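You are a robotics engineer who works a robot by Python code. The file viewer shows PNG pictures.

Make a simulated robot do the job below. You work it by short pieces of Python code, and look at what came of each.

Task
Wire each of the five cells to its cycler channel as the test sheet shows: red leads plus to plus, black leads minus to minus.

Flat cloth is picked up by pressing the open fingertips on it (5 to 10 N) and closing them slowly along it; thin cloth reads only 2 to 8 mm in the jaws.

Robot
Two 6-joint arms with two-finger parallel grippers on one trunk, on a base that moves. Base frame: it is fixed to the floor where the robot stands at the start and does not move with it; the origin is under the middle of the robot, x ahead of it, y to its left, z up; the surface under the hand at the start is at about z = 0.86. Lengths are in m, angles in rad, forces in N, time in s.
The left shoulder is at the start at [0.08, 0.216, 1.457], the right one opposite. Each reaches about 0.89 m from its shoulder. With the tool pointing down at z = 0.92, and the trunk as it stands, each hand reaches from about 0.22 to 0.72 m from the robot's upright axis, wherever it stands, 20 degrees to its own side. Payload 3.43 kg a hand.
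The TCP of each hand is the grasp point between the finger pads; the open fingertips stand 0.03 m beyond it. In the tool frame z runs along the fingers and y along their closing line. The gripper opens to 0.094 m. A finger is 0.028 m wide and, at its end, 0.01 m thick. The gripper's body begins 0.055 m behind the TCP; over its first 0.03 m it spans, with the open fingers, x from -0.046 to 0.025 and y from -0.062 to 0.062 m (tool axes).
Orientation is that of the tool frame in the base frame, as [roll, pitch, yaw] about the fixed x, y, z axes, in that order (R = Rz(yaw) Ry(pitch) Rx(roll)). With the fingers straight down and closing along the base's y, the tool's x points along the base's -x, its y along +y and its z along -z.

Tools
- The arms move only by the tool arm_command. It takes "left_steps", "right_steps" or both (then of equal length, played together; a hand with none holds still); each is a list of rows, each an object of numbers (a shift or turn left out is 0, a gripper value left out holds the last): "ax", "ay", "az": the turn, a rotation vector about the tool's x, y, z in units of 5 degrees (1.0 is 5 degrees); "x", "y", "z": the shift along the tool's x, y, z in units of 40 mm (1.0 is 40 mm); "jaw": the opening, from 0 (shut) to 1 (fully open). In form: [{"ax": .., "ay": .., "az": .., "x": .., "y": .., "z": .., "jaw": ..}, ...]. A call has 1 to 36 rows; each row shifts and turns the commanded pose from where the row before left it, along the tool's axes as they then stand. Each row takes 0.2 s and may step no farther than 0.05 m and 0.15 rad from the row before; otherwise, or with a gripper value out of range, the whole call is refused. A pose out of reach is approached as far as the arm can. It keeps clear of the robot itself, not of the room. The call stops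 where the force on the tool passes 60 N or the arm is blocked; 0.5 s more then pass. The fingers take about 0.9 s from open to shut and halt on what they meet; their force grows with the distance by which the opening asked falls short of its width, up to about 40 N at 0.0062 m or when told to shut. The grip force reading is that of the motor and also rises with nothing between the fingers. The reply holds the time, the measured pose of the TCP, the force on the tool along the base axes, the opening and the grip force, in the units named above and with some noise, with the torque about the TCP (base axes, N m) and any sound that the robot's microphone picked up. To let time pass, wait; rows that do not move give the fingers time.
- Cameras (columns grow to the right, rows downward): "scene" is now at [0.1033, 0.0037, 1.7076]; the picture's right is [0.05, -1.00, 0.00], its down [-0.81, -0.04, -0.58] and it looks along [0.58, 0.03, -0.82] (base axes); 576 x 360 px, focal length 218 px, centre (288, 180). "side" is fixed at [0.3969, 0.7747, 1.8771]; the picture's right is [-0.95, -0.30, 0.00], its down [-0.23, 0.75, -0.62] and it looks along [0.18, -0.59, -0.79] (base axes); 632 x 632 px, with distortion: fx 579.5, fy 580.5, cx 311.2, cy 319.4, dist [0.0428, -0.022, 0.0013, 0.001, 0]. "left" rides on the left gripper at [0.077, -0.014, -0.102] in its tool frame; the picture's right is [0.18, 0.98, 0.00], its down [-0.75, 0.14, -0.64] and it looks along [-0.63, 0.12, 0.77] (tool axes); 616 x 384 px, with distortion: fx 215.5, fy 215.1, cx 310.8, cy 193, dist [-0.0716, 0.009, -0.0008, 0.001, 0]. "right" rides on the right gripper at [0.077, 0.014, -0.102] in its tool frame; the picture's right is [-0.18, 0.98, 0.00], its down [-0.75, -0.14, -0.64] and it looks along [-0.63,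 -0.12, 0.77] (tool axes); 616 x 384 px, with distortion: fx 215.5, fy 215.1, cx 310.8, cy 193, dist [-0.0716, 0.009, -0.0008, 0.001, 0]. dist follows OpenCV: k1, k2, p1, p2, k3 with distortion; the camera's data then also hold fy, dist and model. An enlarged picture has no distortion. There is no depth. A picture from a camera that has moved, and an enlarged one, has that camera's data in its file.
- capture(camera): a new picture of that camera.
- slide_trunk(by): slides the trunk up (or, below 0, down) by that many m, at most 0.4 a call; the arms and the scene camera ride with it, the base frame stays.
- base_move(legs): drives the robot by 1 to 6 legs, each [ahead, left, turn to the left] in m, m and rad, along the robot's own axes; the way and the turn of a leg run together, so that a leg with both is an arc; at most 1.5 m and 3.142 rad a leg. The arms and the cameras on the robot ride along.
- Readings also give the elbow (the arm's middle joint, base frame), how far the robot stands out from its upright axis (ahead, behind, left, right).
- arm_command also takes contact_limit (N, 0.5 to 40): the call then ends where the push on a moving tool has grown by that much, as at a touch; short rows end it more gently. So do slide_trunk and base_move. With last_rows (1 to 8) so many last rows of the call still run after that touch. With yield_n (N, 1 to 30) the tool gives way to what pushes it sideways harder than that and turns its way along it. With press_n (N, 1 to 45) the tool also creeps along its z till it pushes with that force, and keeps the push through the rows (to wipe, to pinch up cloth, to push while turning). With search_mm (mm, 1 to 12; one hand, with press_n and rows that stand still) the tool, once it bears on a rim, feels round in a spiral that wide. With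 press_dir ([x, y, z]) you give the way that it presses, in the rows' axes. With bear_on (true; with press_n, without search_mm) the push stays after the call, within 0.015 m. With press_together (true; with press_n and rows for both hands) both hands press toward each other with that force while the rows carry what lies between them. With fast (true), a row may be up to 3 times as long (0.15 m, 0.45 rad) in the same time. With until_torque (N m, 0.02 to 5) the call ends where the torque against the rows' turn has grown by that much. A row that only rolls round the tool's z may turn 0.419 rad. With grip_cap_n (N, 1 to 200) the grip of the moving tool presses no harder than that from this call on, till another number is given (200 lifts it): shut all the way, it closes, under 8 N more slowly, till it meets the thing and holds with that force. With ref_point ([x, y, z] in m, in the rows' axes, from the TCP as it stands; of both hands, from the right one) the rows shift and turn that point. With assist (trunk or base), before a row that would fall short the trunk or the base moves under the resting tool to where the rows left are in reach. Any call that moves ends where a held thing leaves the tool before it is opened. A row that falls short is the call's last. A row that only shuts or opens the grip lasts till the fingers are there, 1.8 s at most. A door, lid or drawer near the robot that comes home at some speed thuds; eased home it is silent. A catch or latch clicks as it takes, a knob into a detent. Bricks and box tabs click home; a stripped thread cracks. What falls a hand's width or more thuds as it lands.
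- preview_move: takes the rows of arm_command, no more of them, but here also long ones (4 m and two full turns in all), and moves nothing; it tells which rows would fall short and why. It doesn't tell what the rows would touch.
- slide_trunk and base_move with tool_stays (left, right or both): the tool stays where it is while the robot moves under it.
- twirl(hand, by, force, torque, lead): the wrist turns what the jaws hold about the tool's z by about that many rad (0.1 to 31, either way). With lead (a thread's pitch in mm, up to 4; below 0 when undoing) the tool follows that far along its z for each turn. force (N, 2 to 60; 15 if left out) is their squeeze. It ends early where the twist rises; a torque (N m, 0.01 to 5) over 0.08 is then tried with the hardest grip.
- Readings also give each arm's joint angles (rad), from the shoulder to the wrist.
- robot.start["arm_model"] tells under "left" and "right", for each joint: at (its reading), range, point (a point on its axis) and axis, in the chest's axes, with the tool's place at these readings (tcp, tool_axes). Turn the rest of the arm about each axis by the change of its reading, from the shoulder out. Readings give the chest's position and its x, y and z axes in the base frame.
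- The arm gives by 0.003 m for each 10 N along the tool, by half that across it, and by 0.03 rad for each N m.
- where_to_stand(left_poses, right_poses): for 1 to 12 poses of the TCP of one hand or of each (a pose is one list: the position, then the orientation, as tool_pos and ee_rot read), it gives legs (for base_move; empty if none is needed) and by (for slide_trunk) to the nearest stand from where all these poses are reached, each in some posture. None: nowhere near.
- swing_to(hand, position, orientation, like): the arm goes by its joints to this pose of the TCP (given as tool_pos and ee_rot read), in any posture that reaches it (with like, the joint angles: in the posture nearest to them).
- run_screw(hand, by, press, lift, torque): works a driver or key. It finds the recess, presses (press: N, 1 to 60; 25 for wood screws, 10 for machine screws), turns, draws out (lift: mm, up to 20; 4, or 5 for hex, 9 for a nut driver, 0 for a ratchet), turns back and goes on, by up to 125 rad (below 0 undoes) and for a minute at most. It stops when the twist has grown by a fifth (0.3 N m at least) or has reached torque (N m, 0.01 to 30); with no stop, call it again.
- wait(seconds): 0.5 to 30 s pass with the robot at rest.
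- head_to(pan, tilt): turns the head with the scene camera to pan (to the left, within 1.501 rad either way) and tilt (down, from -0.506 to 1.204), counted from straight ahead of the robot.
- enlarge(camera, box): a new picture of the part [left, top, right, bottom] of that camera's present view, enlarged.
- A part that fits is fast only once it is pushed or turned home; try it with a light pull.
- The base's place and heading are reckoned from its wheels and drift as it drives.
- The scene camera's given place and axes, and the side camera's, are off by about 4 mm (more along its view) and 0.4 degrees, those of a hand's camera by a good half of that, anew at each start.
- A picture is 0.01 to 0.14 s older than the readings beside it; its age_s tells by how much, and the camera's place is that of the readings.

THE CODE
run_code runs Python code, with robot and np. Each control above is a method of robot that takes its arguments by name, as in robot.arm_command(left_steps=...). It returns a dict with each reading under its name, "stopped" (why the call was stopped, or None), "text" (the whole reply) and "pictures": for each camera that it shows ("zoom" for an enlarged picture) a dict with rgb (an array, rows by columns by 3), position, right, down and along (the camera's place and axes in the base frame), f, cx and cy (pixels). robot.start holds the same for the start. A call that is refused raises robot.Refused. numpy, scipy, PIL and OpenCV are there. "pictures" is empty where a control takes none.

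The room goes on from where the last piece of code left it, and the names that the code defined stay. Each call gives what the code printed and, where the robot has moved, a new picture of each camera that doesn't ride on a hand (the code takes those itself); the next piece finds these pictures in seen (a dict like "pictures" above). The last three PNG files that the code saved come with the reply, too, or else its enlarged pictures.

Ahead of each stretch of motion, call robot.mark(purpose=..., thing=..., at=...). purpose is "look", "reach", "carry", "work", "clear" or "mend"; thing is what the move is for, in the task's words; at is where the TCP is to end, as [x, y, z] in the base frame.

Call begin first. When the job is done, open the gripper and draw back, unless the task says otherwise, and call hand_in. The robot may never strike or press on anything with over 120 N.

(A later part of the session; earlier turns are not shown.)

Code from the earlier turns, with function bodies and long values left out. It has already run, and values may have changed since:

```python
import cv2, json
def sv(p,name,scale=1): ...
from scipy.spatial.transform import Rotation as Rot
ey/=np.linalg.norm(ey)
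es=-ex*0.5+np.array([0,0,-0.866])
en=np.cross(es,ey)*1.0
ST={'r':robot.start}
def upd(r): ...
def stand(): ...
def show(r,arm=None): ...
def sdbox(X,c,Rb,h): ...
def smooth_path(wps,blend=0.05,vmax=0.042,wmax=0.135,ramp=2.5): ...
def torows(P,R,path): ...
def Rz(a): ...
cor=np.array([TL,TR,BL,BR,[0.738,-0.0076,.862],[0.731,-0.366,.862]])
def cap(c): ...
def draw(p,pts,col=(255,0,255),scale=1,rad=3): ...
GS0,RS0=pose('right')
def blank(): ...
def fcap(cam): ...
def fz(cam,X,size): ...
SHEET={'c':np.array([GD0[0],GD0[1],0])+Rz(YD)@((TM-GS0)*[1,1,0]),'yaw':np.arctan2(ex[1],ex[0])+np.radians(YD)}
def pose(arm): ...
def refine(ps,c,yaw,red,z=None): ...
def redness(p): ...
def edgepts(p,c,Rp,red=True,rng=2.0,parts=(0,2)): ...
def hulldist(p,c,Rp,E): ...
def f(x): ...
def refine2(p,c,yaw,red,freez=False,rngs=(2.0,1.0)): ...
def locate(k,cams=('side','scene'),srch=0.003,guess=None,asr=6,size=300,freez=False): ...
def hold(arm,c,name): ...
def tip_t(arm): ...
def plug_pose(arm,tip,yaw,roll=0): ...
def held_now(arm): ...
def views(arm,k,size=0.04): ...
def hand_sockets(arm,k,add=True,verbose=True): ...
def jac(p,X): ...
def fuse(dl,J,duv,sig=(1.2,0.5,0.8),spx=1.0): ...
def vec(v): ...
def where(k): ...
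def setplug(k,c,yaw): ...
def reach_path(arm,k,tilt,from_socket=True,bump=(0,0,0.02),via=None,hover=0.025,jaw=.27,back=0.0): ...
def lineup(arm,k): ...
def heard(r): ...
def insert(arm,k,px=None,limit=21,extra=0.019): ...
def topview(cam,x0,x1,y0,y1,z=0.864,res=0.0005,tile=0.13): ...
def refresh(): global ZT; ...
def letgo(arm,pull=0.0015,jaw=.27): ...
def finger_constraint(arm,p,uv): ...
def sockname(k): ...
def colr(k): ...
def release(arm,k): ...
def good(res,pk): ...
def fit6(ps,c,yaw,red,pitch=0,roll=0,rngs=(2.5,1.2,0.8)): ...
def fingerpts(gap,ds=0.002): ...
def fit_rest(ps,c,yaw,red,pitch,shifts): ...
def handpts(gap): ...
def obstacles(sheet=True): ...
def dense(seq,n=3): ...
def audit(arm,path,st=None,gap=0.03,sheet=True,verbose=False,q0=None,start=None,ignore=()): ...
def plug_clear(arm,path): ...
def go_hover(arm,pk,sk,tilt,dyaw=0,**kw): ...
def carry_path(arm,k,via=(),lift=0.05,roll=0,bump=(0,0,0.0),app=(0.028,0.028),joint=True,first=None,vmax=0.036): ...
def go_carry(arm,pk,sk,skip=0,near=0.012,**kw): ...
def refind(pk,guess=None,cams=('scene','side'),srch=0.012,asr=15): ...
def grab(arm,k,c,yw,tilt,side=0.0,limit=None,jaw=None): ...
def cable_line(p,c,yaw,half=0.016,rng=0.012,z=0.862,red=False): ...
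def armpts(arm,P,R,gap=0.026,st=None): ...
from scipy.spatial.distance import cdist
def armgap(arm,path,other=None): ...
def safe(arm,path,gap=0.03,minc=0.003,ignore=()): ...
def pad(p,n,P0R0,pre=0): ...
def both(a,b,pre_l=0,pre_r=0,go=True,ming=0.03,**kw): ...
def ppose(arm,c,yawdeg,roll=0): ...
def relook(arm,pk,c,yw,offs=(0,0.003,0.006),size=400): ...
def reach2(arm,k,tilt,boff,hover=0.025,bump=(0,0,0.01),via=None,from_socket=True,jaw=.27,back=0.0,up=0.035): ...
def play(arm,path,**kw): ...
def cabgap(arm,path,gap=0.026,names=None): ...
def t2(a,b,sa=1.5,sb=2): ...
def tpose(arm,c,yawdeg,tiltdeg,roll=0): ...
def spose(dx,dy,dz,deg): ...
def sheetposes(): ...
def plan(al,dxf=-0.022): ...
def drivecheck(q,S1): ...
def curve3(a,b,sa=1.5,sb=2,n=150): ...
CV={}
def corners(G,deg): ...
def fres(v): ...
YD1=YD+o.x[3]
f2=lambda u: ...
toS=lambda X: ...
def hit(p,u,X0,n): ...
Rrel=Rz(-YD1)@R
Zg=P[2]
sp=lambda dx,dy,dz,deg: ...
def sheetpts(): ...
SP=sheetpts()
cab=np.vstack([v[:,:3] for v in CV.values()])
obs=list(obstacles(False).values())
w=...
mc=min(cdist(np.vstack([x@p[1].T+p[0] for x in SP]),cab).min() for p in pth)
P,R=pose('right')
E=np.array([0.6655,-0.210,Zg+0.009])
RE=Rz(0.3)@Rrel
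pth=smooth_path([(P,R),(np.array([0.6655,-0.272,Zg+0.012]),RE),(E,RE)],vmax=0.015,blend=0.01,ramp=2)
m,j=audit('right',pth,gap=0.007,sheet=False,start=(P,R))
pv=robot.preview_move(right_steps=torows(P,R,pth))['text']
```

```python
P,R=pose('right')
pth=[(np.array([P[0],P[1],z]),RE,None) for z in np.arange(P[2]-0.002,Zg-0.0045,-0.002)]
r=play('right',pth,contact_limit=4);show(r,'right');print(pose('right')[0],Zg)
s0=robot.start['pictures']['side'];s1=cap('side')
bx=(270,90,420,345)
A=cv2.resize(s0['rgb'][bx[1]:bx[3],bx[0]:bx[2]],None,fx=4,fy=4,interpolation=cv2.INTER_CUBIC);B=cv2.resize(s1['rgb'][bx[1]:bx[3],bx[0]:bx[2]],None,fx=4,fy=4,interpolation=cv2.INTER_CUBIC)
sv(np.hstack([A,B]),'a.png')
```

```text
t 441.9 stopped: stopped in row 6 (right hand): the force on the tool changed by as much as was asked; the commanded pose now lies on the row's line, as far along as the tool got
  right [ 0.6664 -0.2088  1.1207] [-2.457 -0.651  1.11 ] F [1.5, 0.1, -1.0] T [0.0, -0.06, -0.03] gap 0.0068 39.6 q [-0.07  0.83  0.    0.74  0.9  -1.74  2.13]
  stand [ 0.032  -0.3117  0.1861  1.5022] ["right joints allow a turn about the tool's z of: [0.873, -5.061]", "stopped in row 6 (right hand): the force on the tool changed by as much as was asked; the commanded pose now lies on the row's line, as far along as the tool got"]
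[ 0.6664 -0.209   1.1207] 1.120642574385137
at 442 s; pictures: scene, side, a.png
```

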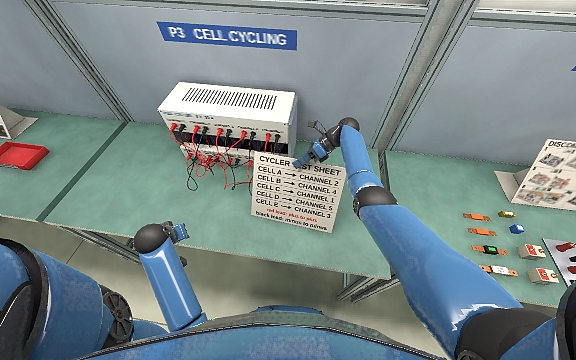

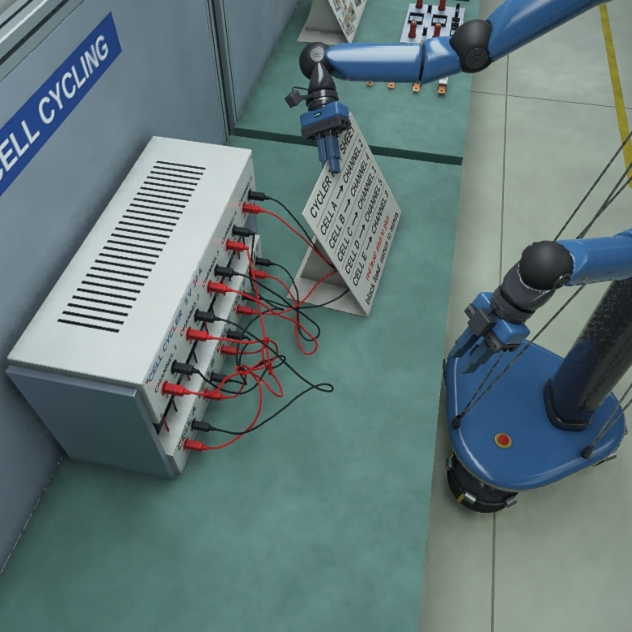

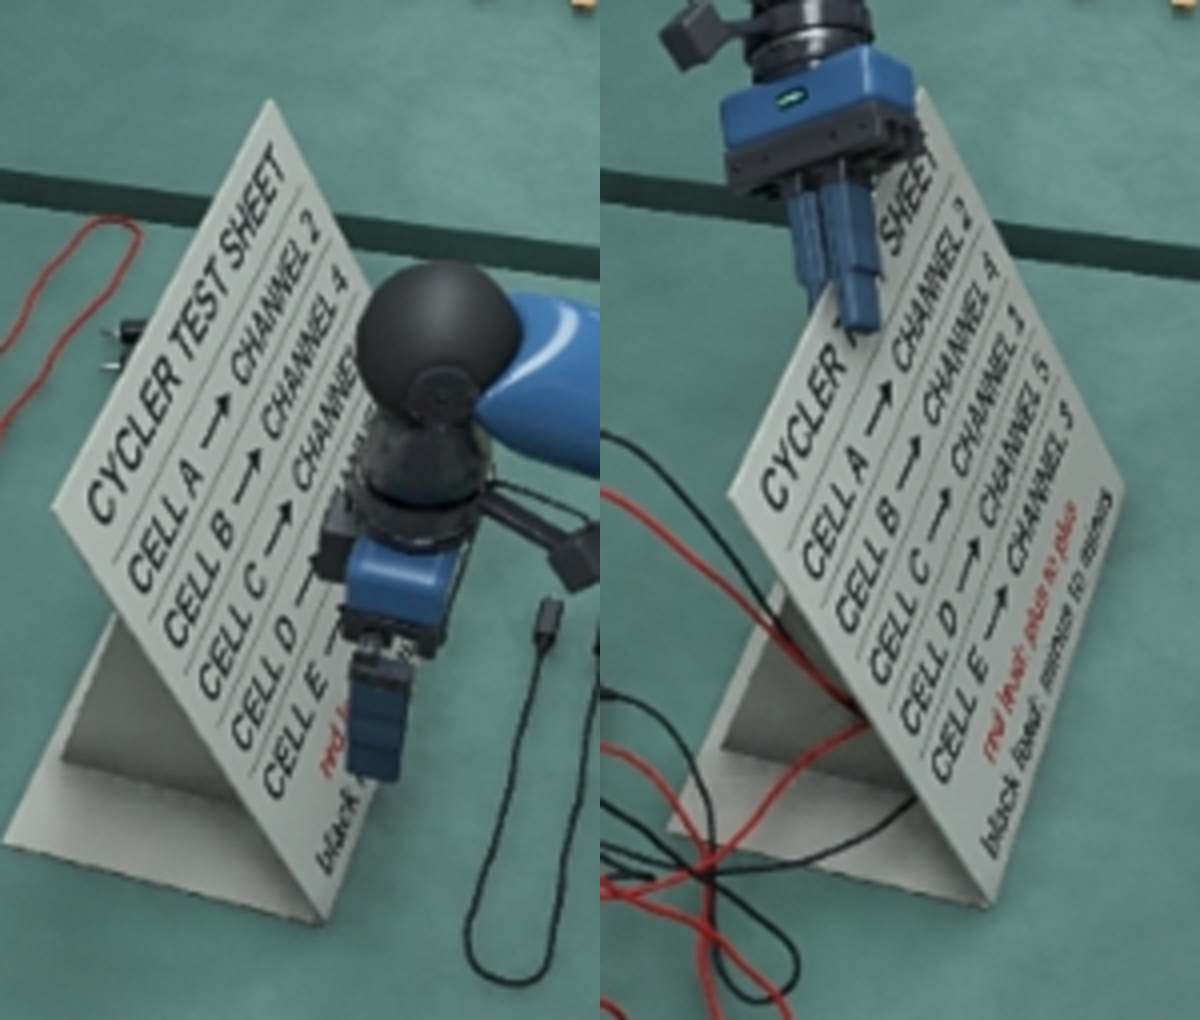

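```python
import inspect
P,R=pose('right')
print(P,R)
print('es',es,'ey',ey,'en',en)
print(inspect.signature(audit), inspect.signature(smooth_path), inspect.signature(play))
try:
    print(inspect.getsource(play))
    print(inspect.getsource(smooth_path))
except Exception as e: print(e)
print(cor)
print(SHEET)
print(stand())
```

```text
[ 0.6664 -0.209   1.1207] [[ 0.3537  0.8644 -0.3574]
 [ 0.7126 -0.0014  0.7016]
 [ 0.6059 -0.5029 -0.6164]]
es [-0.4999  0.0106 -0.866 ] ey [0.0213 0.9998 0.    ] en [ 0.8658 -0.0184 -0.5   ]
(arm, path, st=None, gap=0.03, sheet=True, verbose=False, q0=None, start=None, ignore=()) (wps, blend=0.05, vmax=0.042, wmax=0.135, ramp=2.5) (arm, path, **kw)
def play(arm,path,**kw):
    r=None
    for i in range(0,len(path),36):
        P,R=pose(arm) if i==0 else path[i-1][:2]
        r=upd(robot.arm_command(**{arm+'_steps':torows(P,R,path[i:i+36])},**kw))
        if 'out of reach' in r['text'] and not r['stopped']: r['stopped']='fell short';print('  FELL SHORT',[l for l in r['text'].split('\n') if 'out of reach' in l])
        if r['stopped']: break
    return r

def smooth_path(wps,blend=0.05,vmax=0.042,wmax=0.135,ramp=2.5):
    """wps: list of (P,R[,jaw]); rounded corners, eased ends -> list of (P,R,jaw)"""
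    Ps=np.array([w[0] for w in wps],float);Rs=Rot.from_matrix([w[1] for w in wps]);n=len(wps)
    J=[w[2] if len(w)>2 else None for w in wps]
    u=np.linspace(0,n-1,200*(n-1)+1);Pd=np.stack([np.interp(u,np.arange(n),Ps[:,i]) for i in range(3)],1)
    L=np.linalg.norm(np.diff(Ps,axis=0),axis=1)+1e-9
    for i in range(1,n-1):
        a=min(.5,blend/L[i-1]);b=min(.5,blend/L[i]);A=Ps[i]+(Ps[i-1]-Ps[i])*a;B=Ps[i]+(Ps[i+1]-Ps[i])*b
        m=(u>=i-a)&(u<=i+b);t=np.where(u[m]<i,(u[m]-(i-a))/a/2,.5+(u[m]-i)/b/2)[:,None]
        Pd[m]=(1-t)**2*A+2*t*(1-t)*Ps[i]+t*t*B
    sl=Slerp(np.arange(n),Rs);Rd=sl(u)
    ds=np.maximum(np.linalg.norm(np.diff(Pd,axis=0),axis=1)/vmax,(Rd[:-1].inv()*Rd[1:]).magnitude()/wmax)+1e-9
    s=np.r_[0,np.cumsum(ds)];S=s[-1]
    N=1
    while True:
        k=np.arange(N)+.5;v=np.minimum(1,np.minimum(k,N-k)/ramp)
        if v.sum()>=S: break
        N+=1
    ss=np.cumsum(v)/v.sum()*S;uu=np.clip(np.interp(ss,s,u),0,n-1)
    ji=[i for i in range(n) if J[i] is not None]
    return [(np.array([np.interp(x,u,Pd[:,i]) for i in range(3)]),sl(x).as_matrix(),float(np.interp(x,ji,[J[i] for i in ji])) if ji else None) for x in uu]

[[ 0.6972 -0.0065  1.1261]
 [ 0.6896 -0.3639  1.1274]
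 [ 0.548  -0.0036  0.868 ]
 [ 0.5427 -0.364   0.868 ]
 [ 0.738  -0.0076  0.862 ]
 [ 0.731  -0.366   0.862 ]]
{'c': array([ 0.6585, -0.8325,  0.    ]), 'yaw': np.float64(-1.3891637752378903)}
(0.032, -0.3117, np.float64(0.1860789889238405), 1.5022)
at 442 s; pictures: none, as the robot has not moved
```

```python
P,R=pose('right')
P1=P-0.05*es-0.035*ey
P2=np.array([0.70,-0.37,1.20])
pth=smooth_path([(P,R,0.4),(P1,R,0.5),(P2,R,1.0)],blend=0.03,vmax=0.03)
print(len(pth))
print(audit('right',pth,sheet=False))
rows=torows(P,R,pth)
r=robot.preview_move(right_steps=rows)
print(r['text'])
a=robot.capture(camera='right');sv(a['pictures']['right']['rgb'],'a.png')
a=robot.capture(camera='side');sv(a['pictures']['side']['rgb'],'b.png')
a=robot.capture(camera='scene');sv(a['pictures']['scene']['rgb'],'c.png')
```

```text
9
  rows 9 joint margin -0.06 (8, array([ 0.19,  0.89,  0.  ,  0.87,  0.92, -2.06,  2.12])) reach 0.023 jump 0.05 {}
(np.float64(-0.05699974405744923), np.float64(0.054850691717637456))
right hand would fall short: row 7, 8 (row 7: joint 5 at its end (1 is at the shoulder); short by 0.011 m and 0.0 rad; no clear posture reaches the last pose from here; it does with the base 0.0 m ahead and -0.1 to the left; it does with the tool turned by [0.087, -0.14, -0.209] rad about the base axes; with assist the robot looks for a place from which the rows are in reach)
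at 442 s; pictures: scene, side, a.png, b.png, c.png
```

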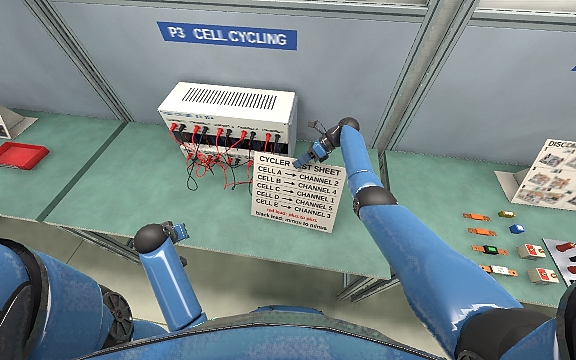

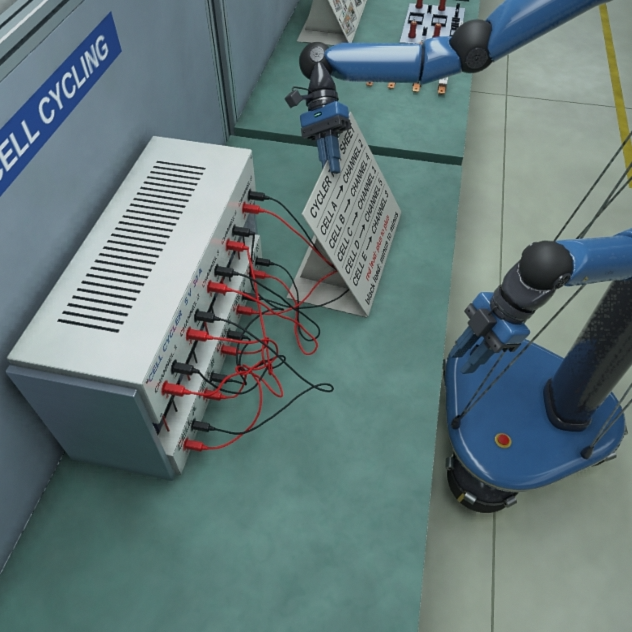

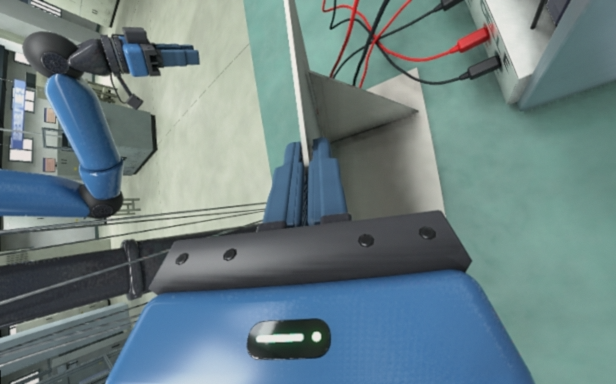

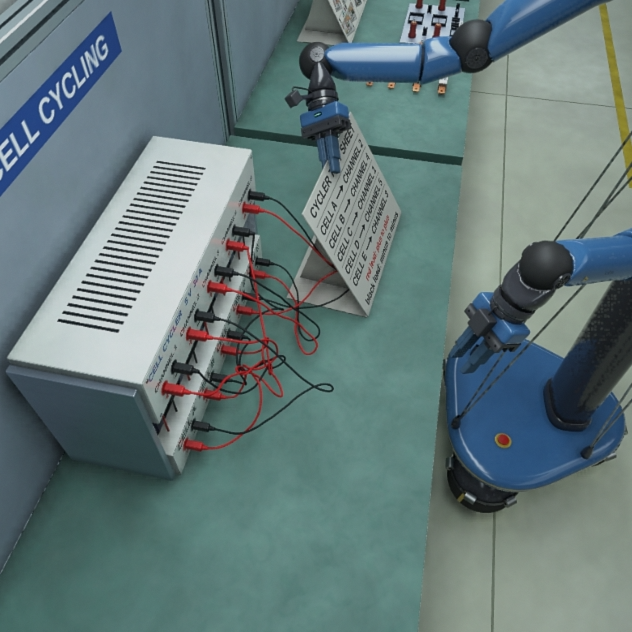

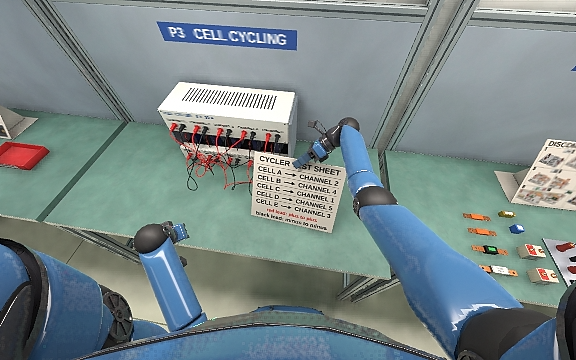

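```python
P,R=pose('right')
P1=P-0.06*es-0.04*ey
for P2,rv in [((0.68,-0.34,1.26),(0.17,-0.28,-0.42)),((0.64,-0.36,1.26),(0.2,-0.35,-0.55)),((0.66,-0.33,1.25),(0.15,-0.25,-0.45))]:
    R2=Rot.from_rotvec(rv).as_matrix()@R
    pth=smooth_path([(P,R,0.45),(P1,R,0.55),(np.array(P2),R2,1.0)],blend=0.02,vmax=0.03,wmax=0.11)
    print(len(pth), R2[:,2])
    print(audit('right',pth,sheet=False))
    r=robot.preview_move(right_steps=torows(P,R,pth));print(r['text'])
    # clearance of fingertips above the sheet's top edge (along -es)
    top=P+0.0*es
    print([ (round(float(min(-(p+Rr@np.array([sx*0.014,sy*(j*0.047+0.005),0.03])-P)@es for sx in(-1,1) for sy in(-1,1))),3),round(float((p-P)@en),3)) for p,Rr,j in pth])
```

```text
10 [ 0.1377  0.8472 -0.5131]
  rows 10 joint margin 0.14  reach 0.023 jump 0.23 {}
(np.float64(0.14241393293489857), np.float64(0.23413188923380945))
every row is in reach
[(-0.027, 0.0), (-0.012, -0.0), (0.011, 0.0), (0.032, -0.004), (0.045, -0.014), (0.058, -0.025), (0.07, -0.036), (0.083, -0.047), (0.091, -0.053), (0.093, -0.055)]
11 [ 0.2807  0.8367 -0.4703]
  rows 11 joint margin 0.14  reach 0.023 jump 0.26 {}
(np.float64(0.14131896232427033), np.float64(0.258620396634759))
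every row is in reach
[(-0.026, -0.0), (-0.012, 0.0), (0.013, -0.0), (0.031, -0.007), (0.039, -0.021), (0.046, -0.035), (0.053, -0.049), (0.061, -0.064), (0.069, -0.078), (0.073, -0.087), (0.075, -0.09)]
10 [ 0.1439  0.8386 -0.5254]
  rows 10 joint margin 0.14  reach 0.023 jump 0.25 {}
(np.float64(0.14217919337800744), np.float64(0.24787223374323564))
every row is in reach
[(-0.027, -0.0), (-0.012, -0.0), (0.011, 0.0), (0.031, -0.005), (0.041, -0.017), (0.05, -0.031), (0.059, -0.044), (0.068, -0.057), (0.074, -0.065), (0.076, -0.068)]
at 442 s; pictures: scene, side
```

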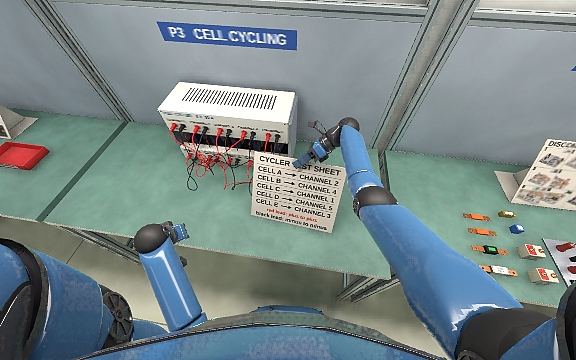

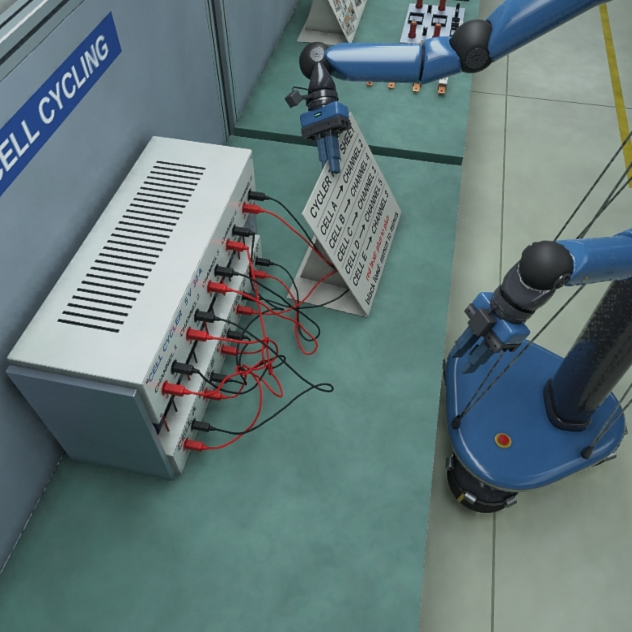

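```python
P,R=pose('right')
P1=P-0.06*es-0.04*ey
P2=np.array((0.68,-0.34,1.26));R2=Rot.from_rotvec((0.17,-0.28,-0.42)).as_matrix()@R
robot.mark(purpose='clear',thing='test sheet',at=[float(x) for x in P2])
pth=[(P,R,0.2),(P,R,0.35),(P,R,0.45)]+smooth_path([(P,R,0.45),(P1,R,0.55),(P2,R2,1.0)],blend=0.02,vmax=0.03,wmax=0.11)
r=play('right',pth)
show(r,'right');print(r['text'])
```

```text
t 446.6 stopped: None
  right [ 0.6777 -0.3396  1.2591] [-2.655 -0.944  0.83 ] F [-1.0, -0.5, -0.7] T [0.03, 0.01, 0.0] gap 0.0929 0.1 q [ 0.19  0.54  0.    1.65  1.04 -1.76  2.5 ]
  stand [ 0.0314 -0.3115  0.1862  1.5022] ["right joints allow a turn about the tool's z of: [0.349, -5.411]"]
time_s: 446.6
left_tool_pos: [0.3095, 0.1404, 1.0406]
left_ee_rot: [-3.138, 0.44, -2.449]
left_force: [-0.6, -0.5, -0.5]
left_wrist_torque: [0.03, -0.02, 0.02]
left_finger_gap: 0.0255
left_gripper_force: 0.0
left_joint angles: [0.595, -0.29, 0.0, 2.236, 0.042, -1.511, -0.082]
left_elbow: [0.0221, -0.1301, 1.144]
right_tool_pos: [0.6777, -0.3396, 1.2591]
right_ee_rot: [-2.655, -0.944, 0.83]
right_force: [-1.0, -0.5, -0.7]
right_wrist_torque: [0.03, 0.01, 0.0]
right_finger_gap: 0.0929
right_gripper_force: 0.1
right_joint angles: [0.194, 0.543, 0.0, 1.646, 1.038, -1.765, 2.505]
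right_elbow: [0.3691, -0.5119, 1.2096]
right joints allow a turn about the tool's z of: [0.349, -5.411]
trunk travel left (down, up): [-0.834, 0.006]
robot x, y, heading: [0.0298, -0.3084, 0.191]
stands out: [0.692, 0.41, 0.434, 0.374]
chest position: [0.0314, -0.3115, 1.5022]
chest axes: [[0.9827, 0.1851, -0.0002], [-0.1851, 0.9827, 0.0], [0.0002, 0.0, 1.0]]
head pan, tilt: [0.051, 0.953]
at 447 s; pictures: scene, side
```

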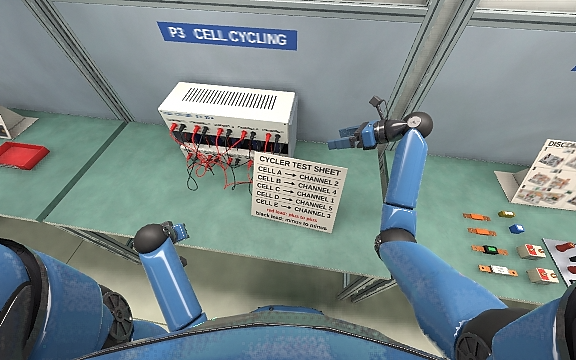

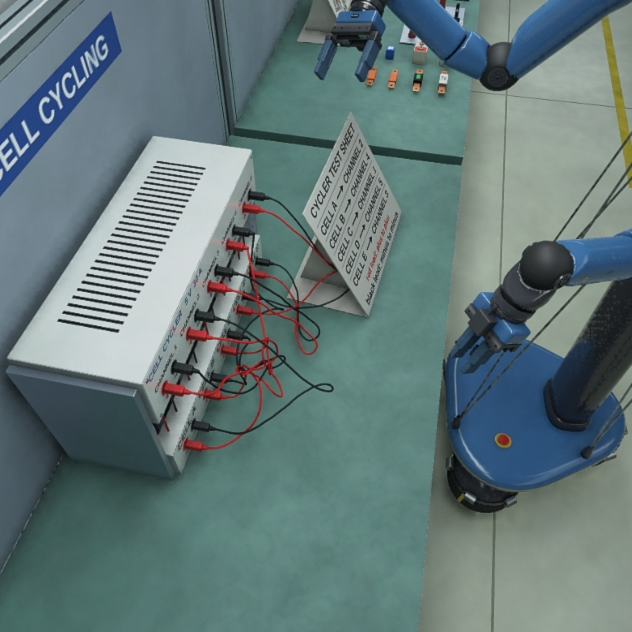

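```python
from PIL import Image
a=robot.capture(camera='side')['pictures']['side']
s0=robot.start['pictures']['side']
box=(240,90,420,345)
def crop(im): return np.array(Image.fromarray(im).crop(box).resize((720,1020),Image.LANCZOS))
sv(np.hstack([crop(s0['rgb']),crop(a['rgb'])]),'a.png')
z=robot.enlarge(camera='side',box=[140,180,340,470])['pictures']['zoom'];sv(z['rgb'],'b.png')
z=robot.enlarge(camera='scene',box=[155,105,305,200])['pictures']['zoom'];sv(z['rgb'],'c.png')
print(z['rgb'].shape)
```

```text
(360, 576, 3)
at 447 s; pictures: a.png, b.png, c.png
```

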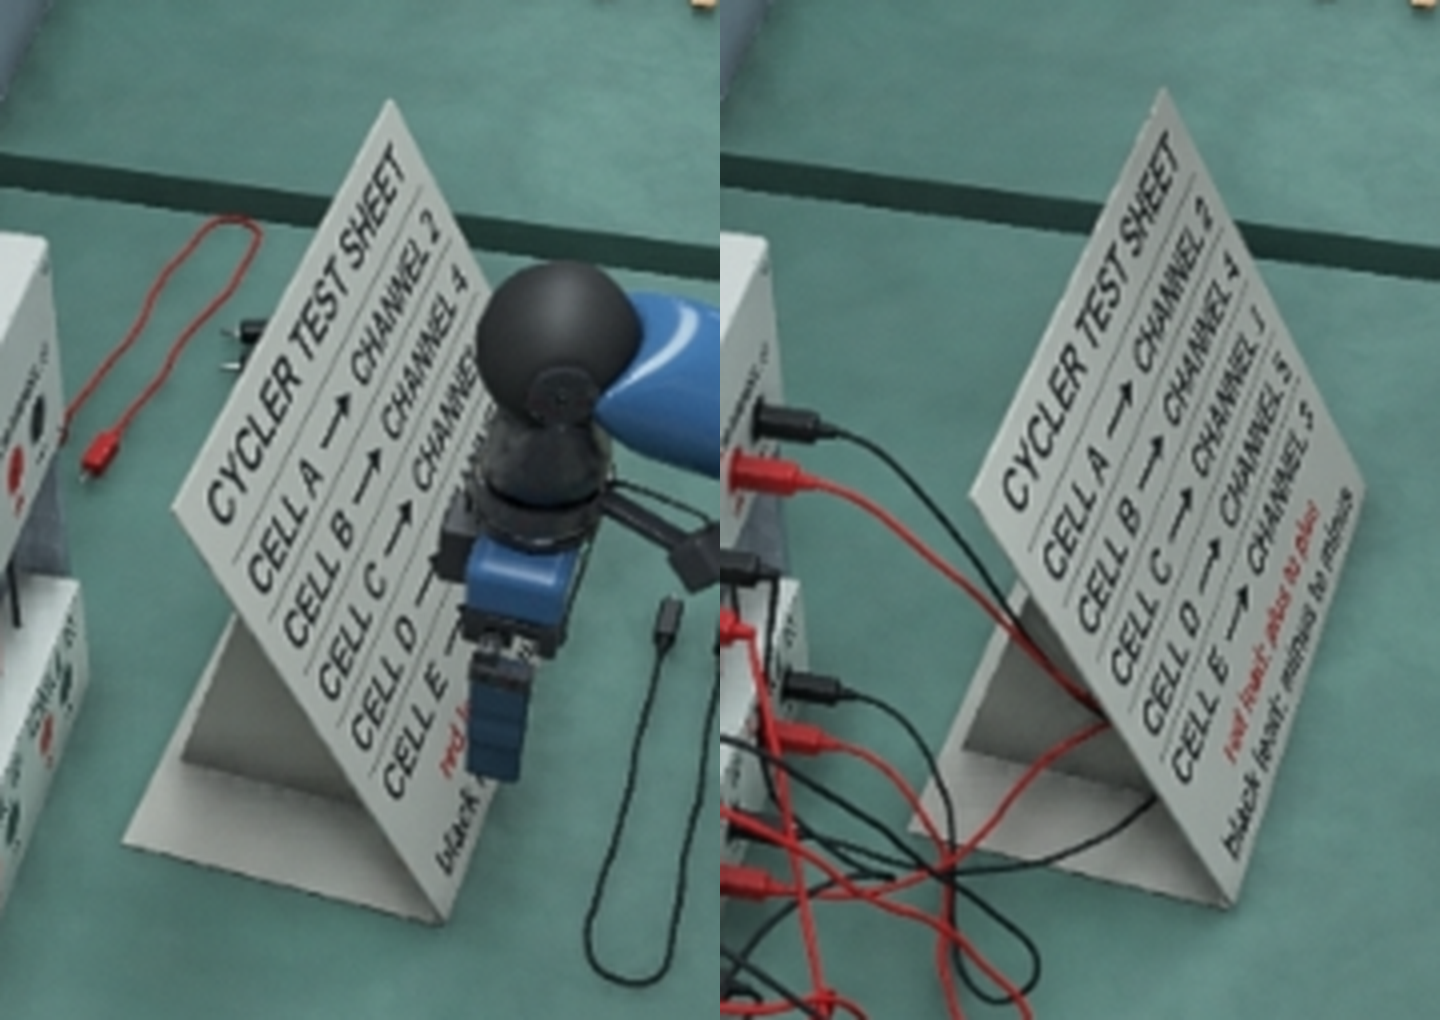

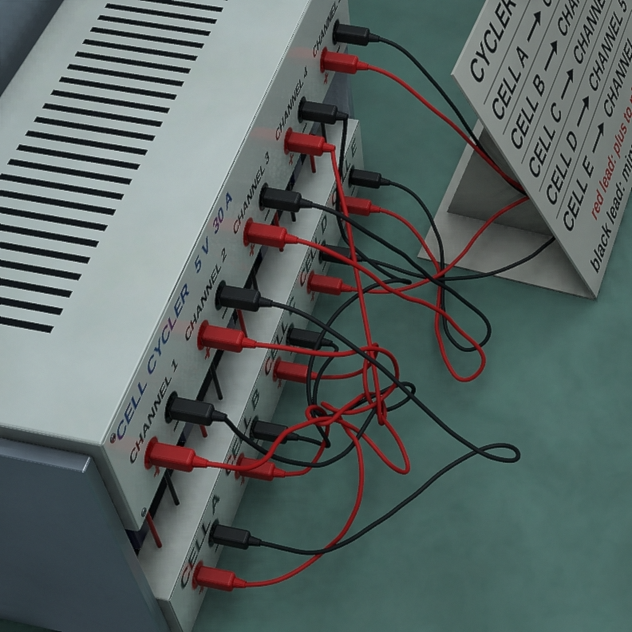

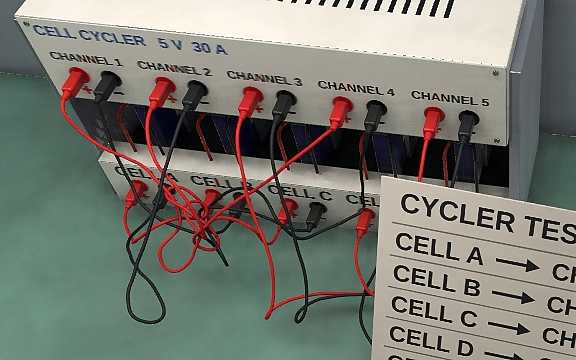

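```python
import cv2
def bp(cam,uv,z):
    K=np.array([[cam['f'],0,cam['cx']],[0,cam.get('fy',cam['f']),cam['cy']],[0,0,1]])
    d=np.array(cam.get('dist',[0]*5),float)
    x,y=cv2.undistortPoints(np.array([[uv]],float),K,d)[0,0]
    v=np.array(cam['right'])*x+np.array(cam['down'])*y+np.array(cam['along']);p=np.array(cam['position'])
    return p+v*(z-p[2])/v[2]
f=lambda u,v:(240+u/4,90+v/4)
for nm,u0,u1,zz in [('front-left',(446,924),(1232-720,908),0.862),('rear-left',(123,840),(906-720,828),0.862),('top-left',(172,508),(968-720,494),1.126),('top-right',(390,99),(1163-720,88),1.127)]:
    A=bp(s0,f(*u0),zz);B=bp(s0,f(*u1),zz);print(nm,A,B,B-A,np.linalg.norm(B-A))
z=robot.enlarge(camera='side',box=[150,340,270,460])['pictures']['zoom'];sv(z['rgb'],'a.png')
z=robot.enlarge(camera='side',box=[185,255,295,365])['pictures']['zoom'];sv(z['rgb'],'b.png')
z=robot.enlarge(camera='side',box=[200,180,310,290])['pictures']['zoom'];sv(z['rgb'],'c.png')
```

```text
front-left [ 0.5468 -0.0055  0.862 ] [ 0.5146 -0.0274  0.862 ] [-0.0322 -0.0219  0.    ] 0.038920332335894245
rear-left [ 0.7384 -0.0093  0.862 ] [ 0.707  -0.0284  0.862 ] [-0.0314 -0.0192  0.    ] 0.03683344789109588
top-left [ 0.6971 -0.0063  1.126 ] [ 0.6655 -0.0265  1.126 ] [-0.0316 -0.0202  0.    ] 0.037455903239030815
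top-right [ 0.6897 -0.3617  1.127 ] [ 0.6639 -0.381   1.127 ] [-0.0257 -0.0193  0.    ] 0.03214660857647127
at 447 s; pictures: a.png, b.png, c.png
```

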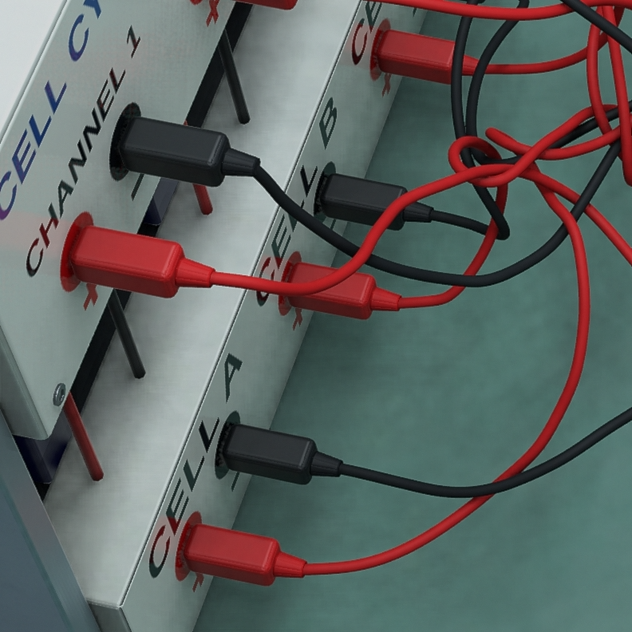

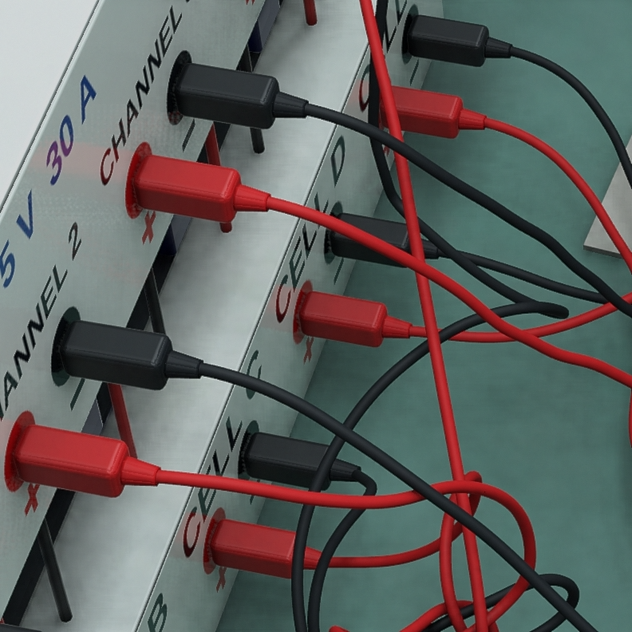

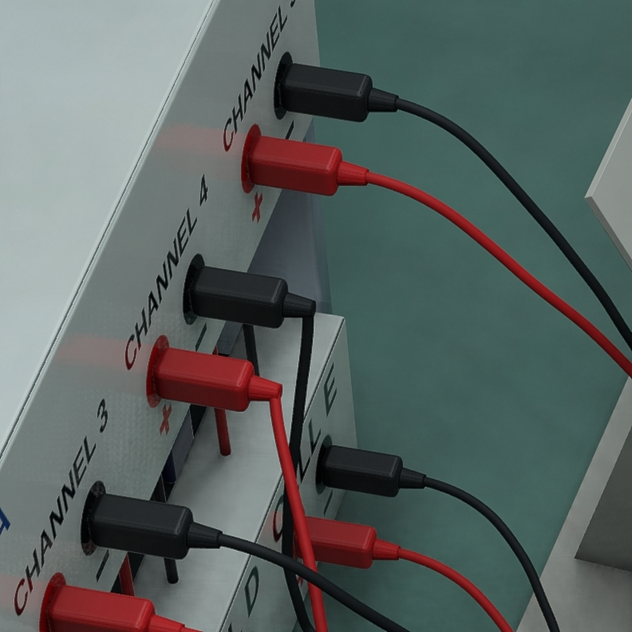

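```python
P,R=pose('left')
robot.mark(purpose='clear',thing='leads',at=[float(x) for x in P])
r=upd(robot.arm_command(left_steps=[{'jaw':1.0}]))
show(r,'left')
z=robot.enlarge(camera='side',box=[130,100,420,480])['pictures']['zoom'];sv(z['rgb'],'a.png')
```

```text
t 447.7 stopped: None
  left [0.3068 0.1406 1.0411] [-3.138  0.436 -2.448] F [-0.3, -0.6, 0.0] T [0.0, 0.01, 0.01] gap 0.094 0.1 q [ 0.6  -0.29  0.    2.24  0.04 -1.51 -0.08]
  stand [ 0.0313 -0.3116  0.1862  1.5022] ["left joints allow a turn about the tool's z of: [2.793, -2.967]"]
at 448 s; pictures: scene, side, a.png
```

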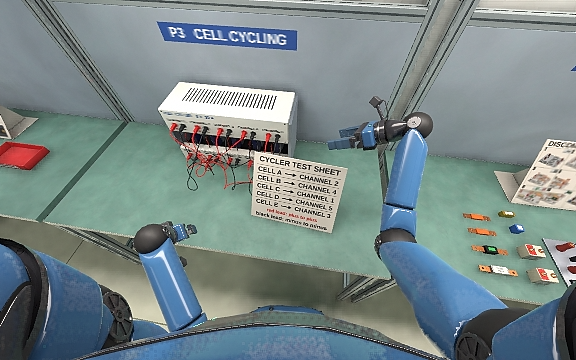

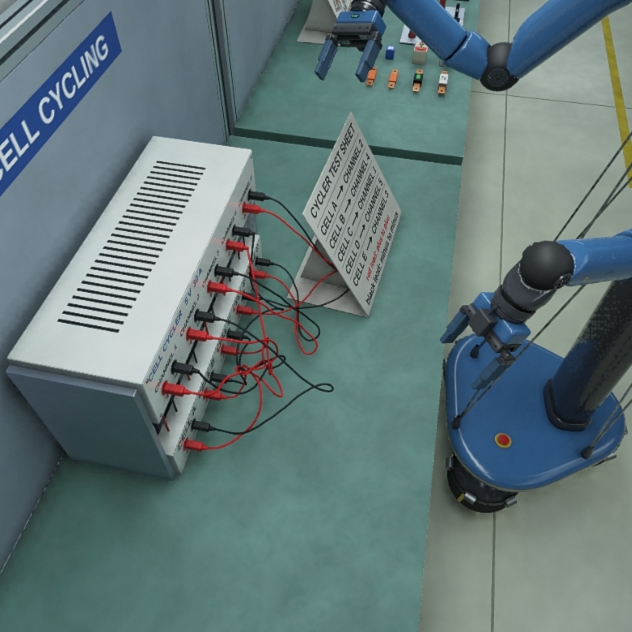

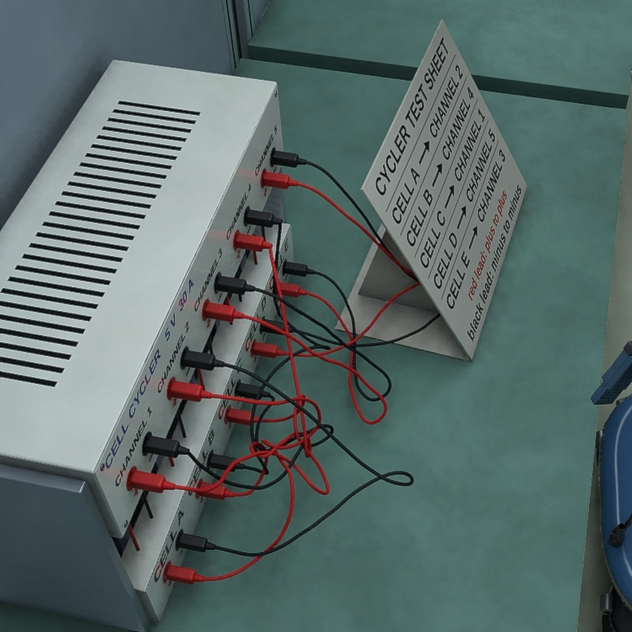

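Request:
hand_in()

```text
Handed in.
```

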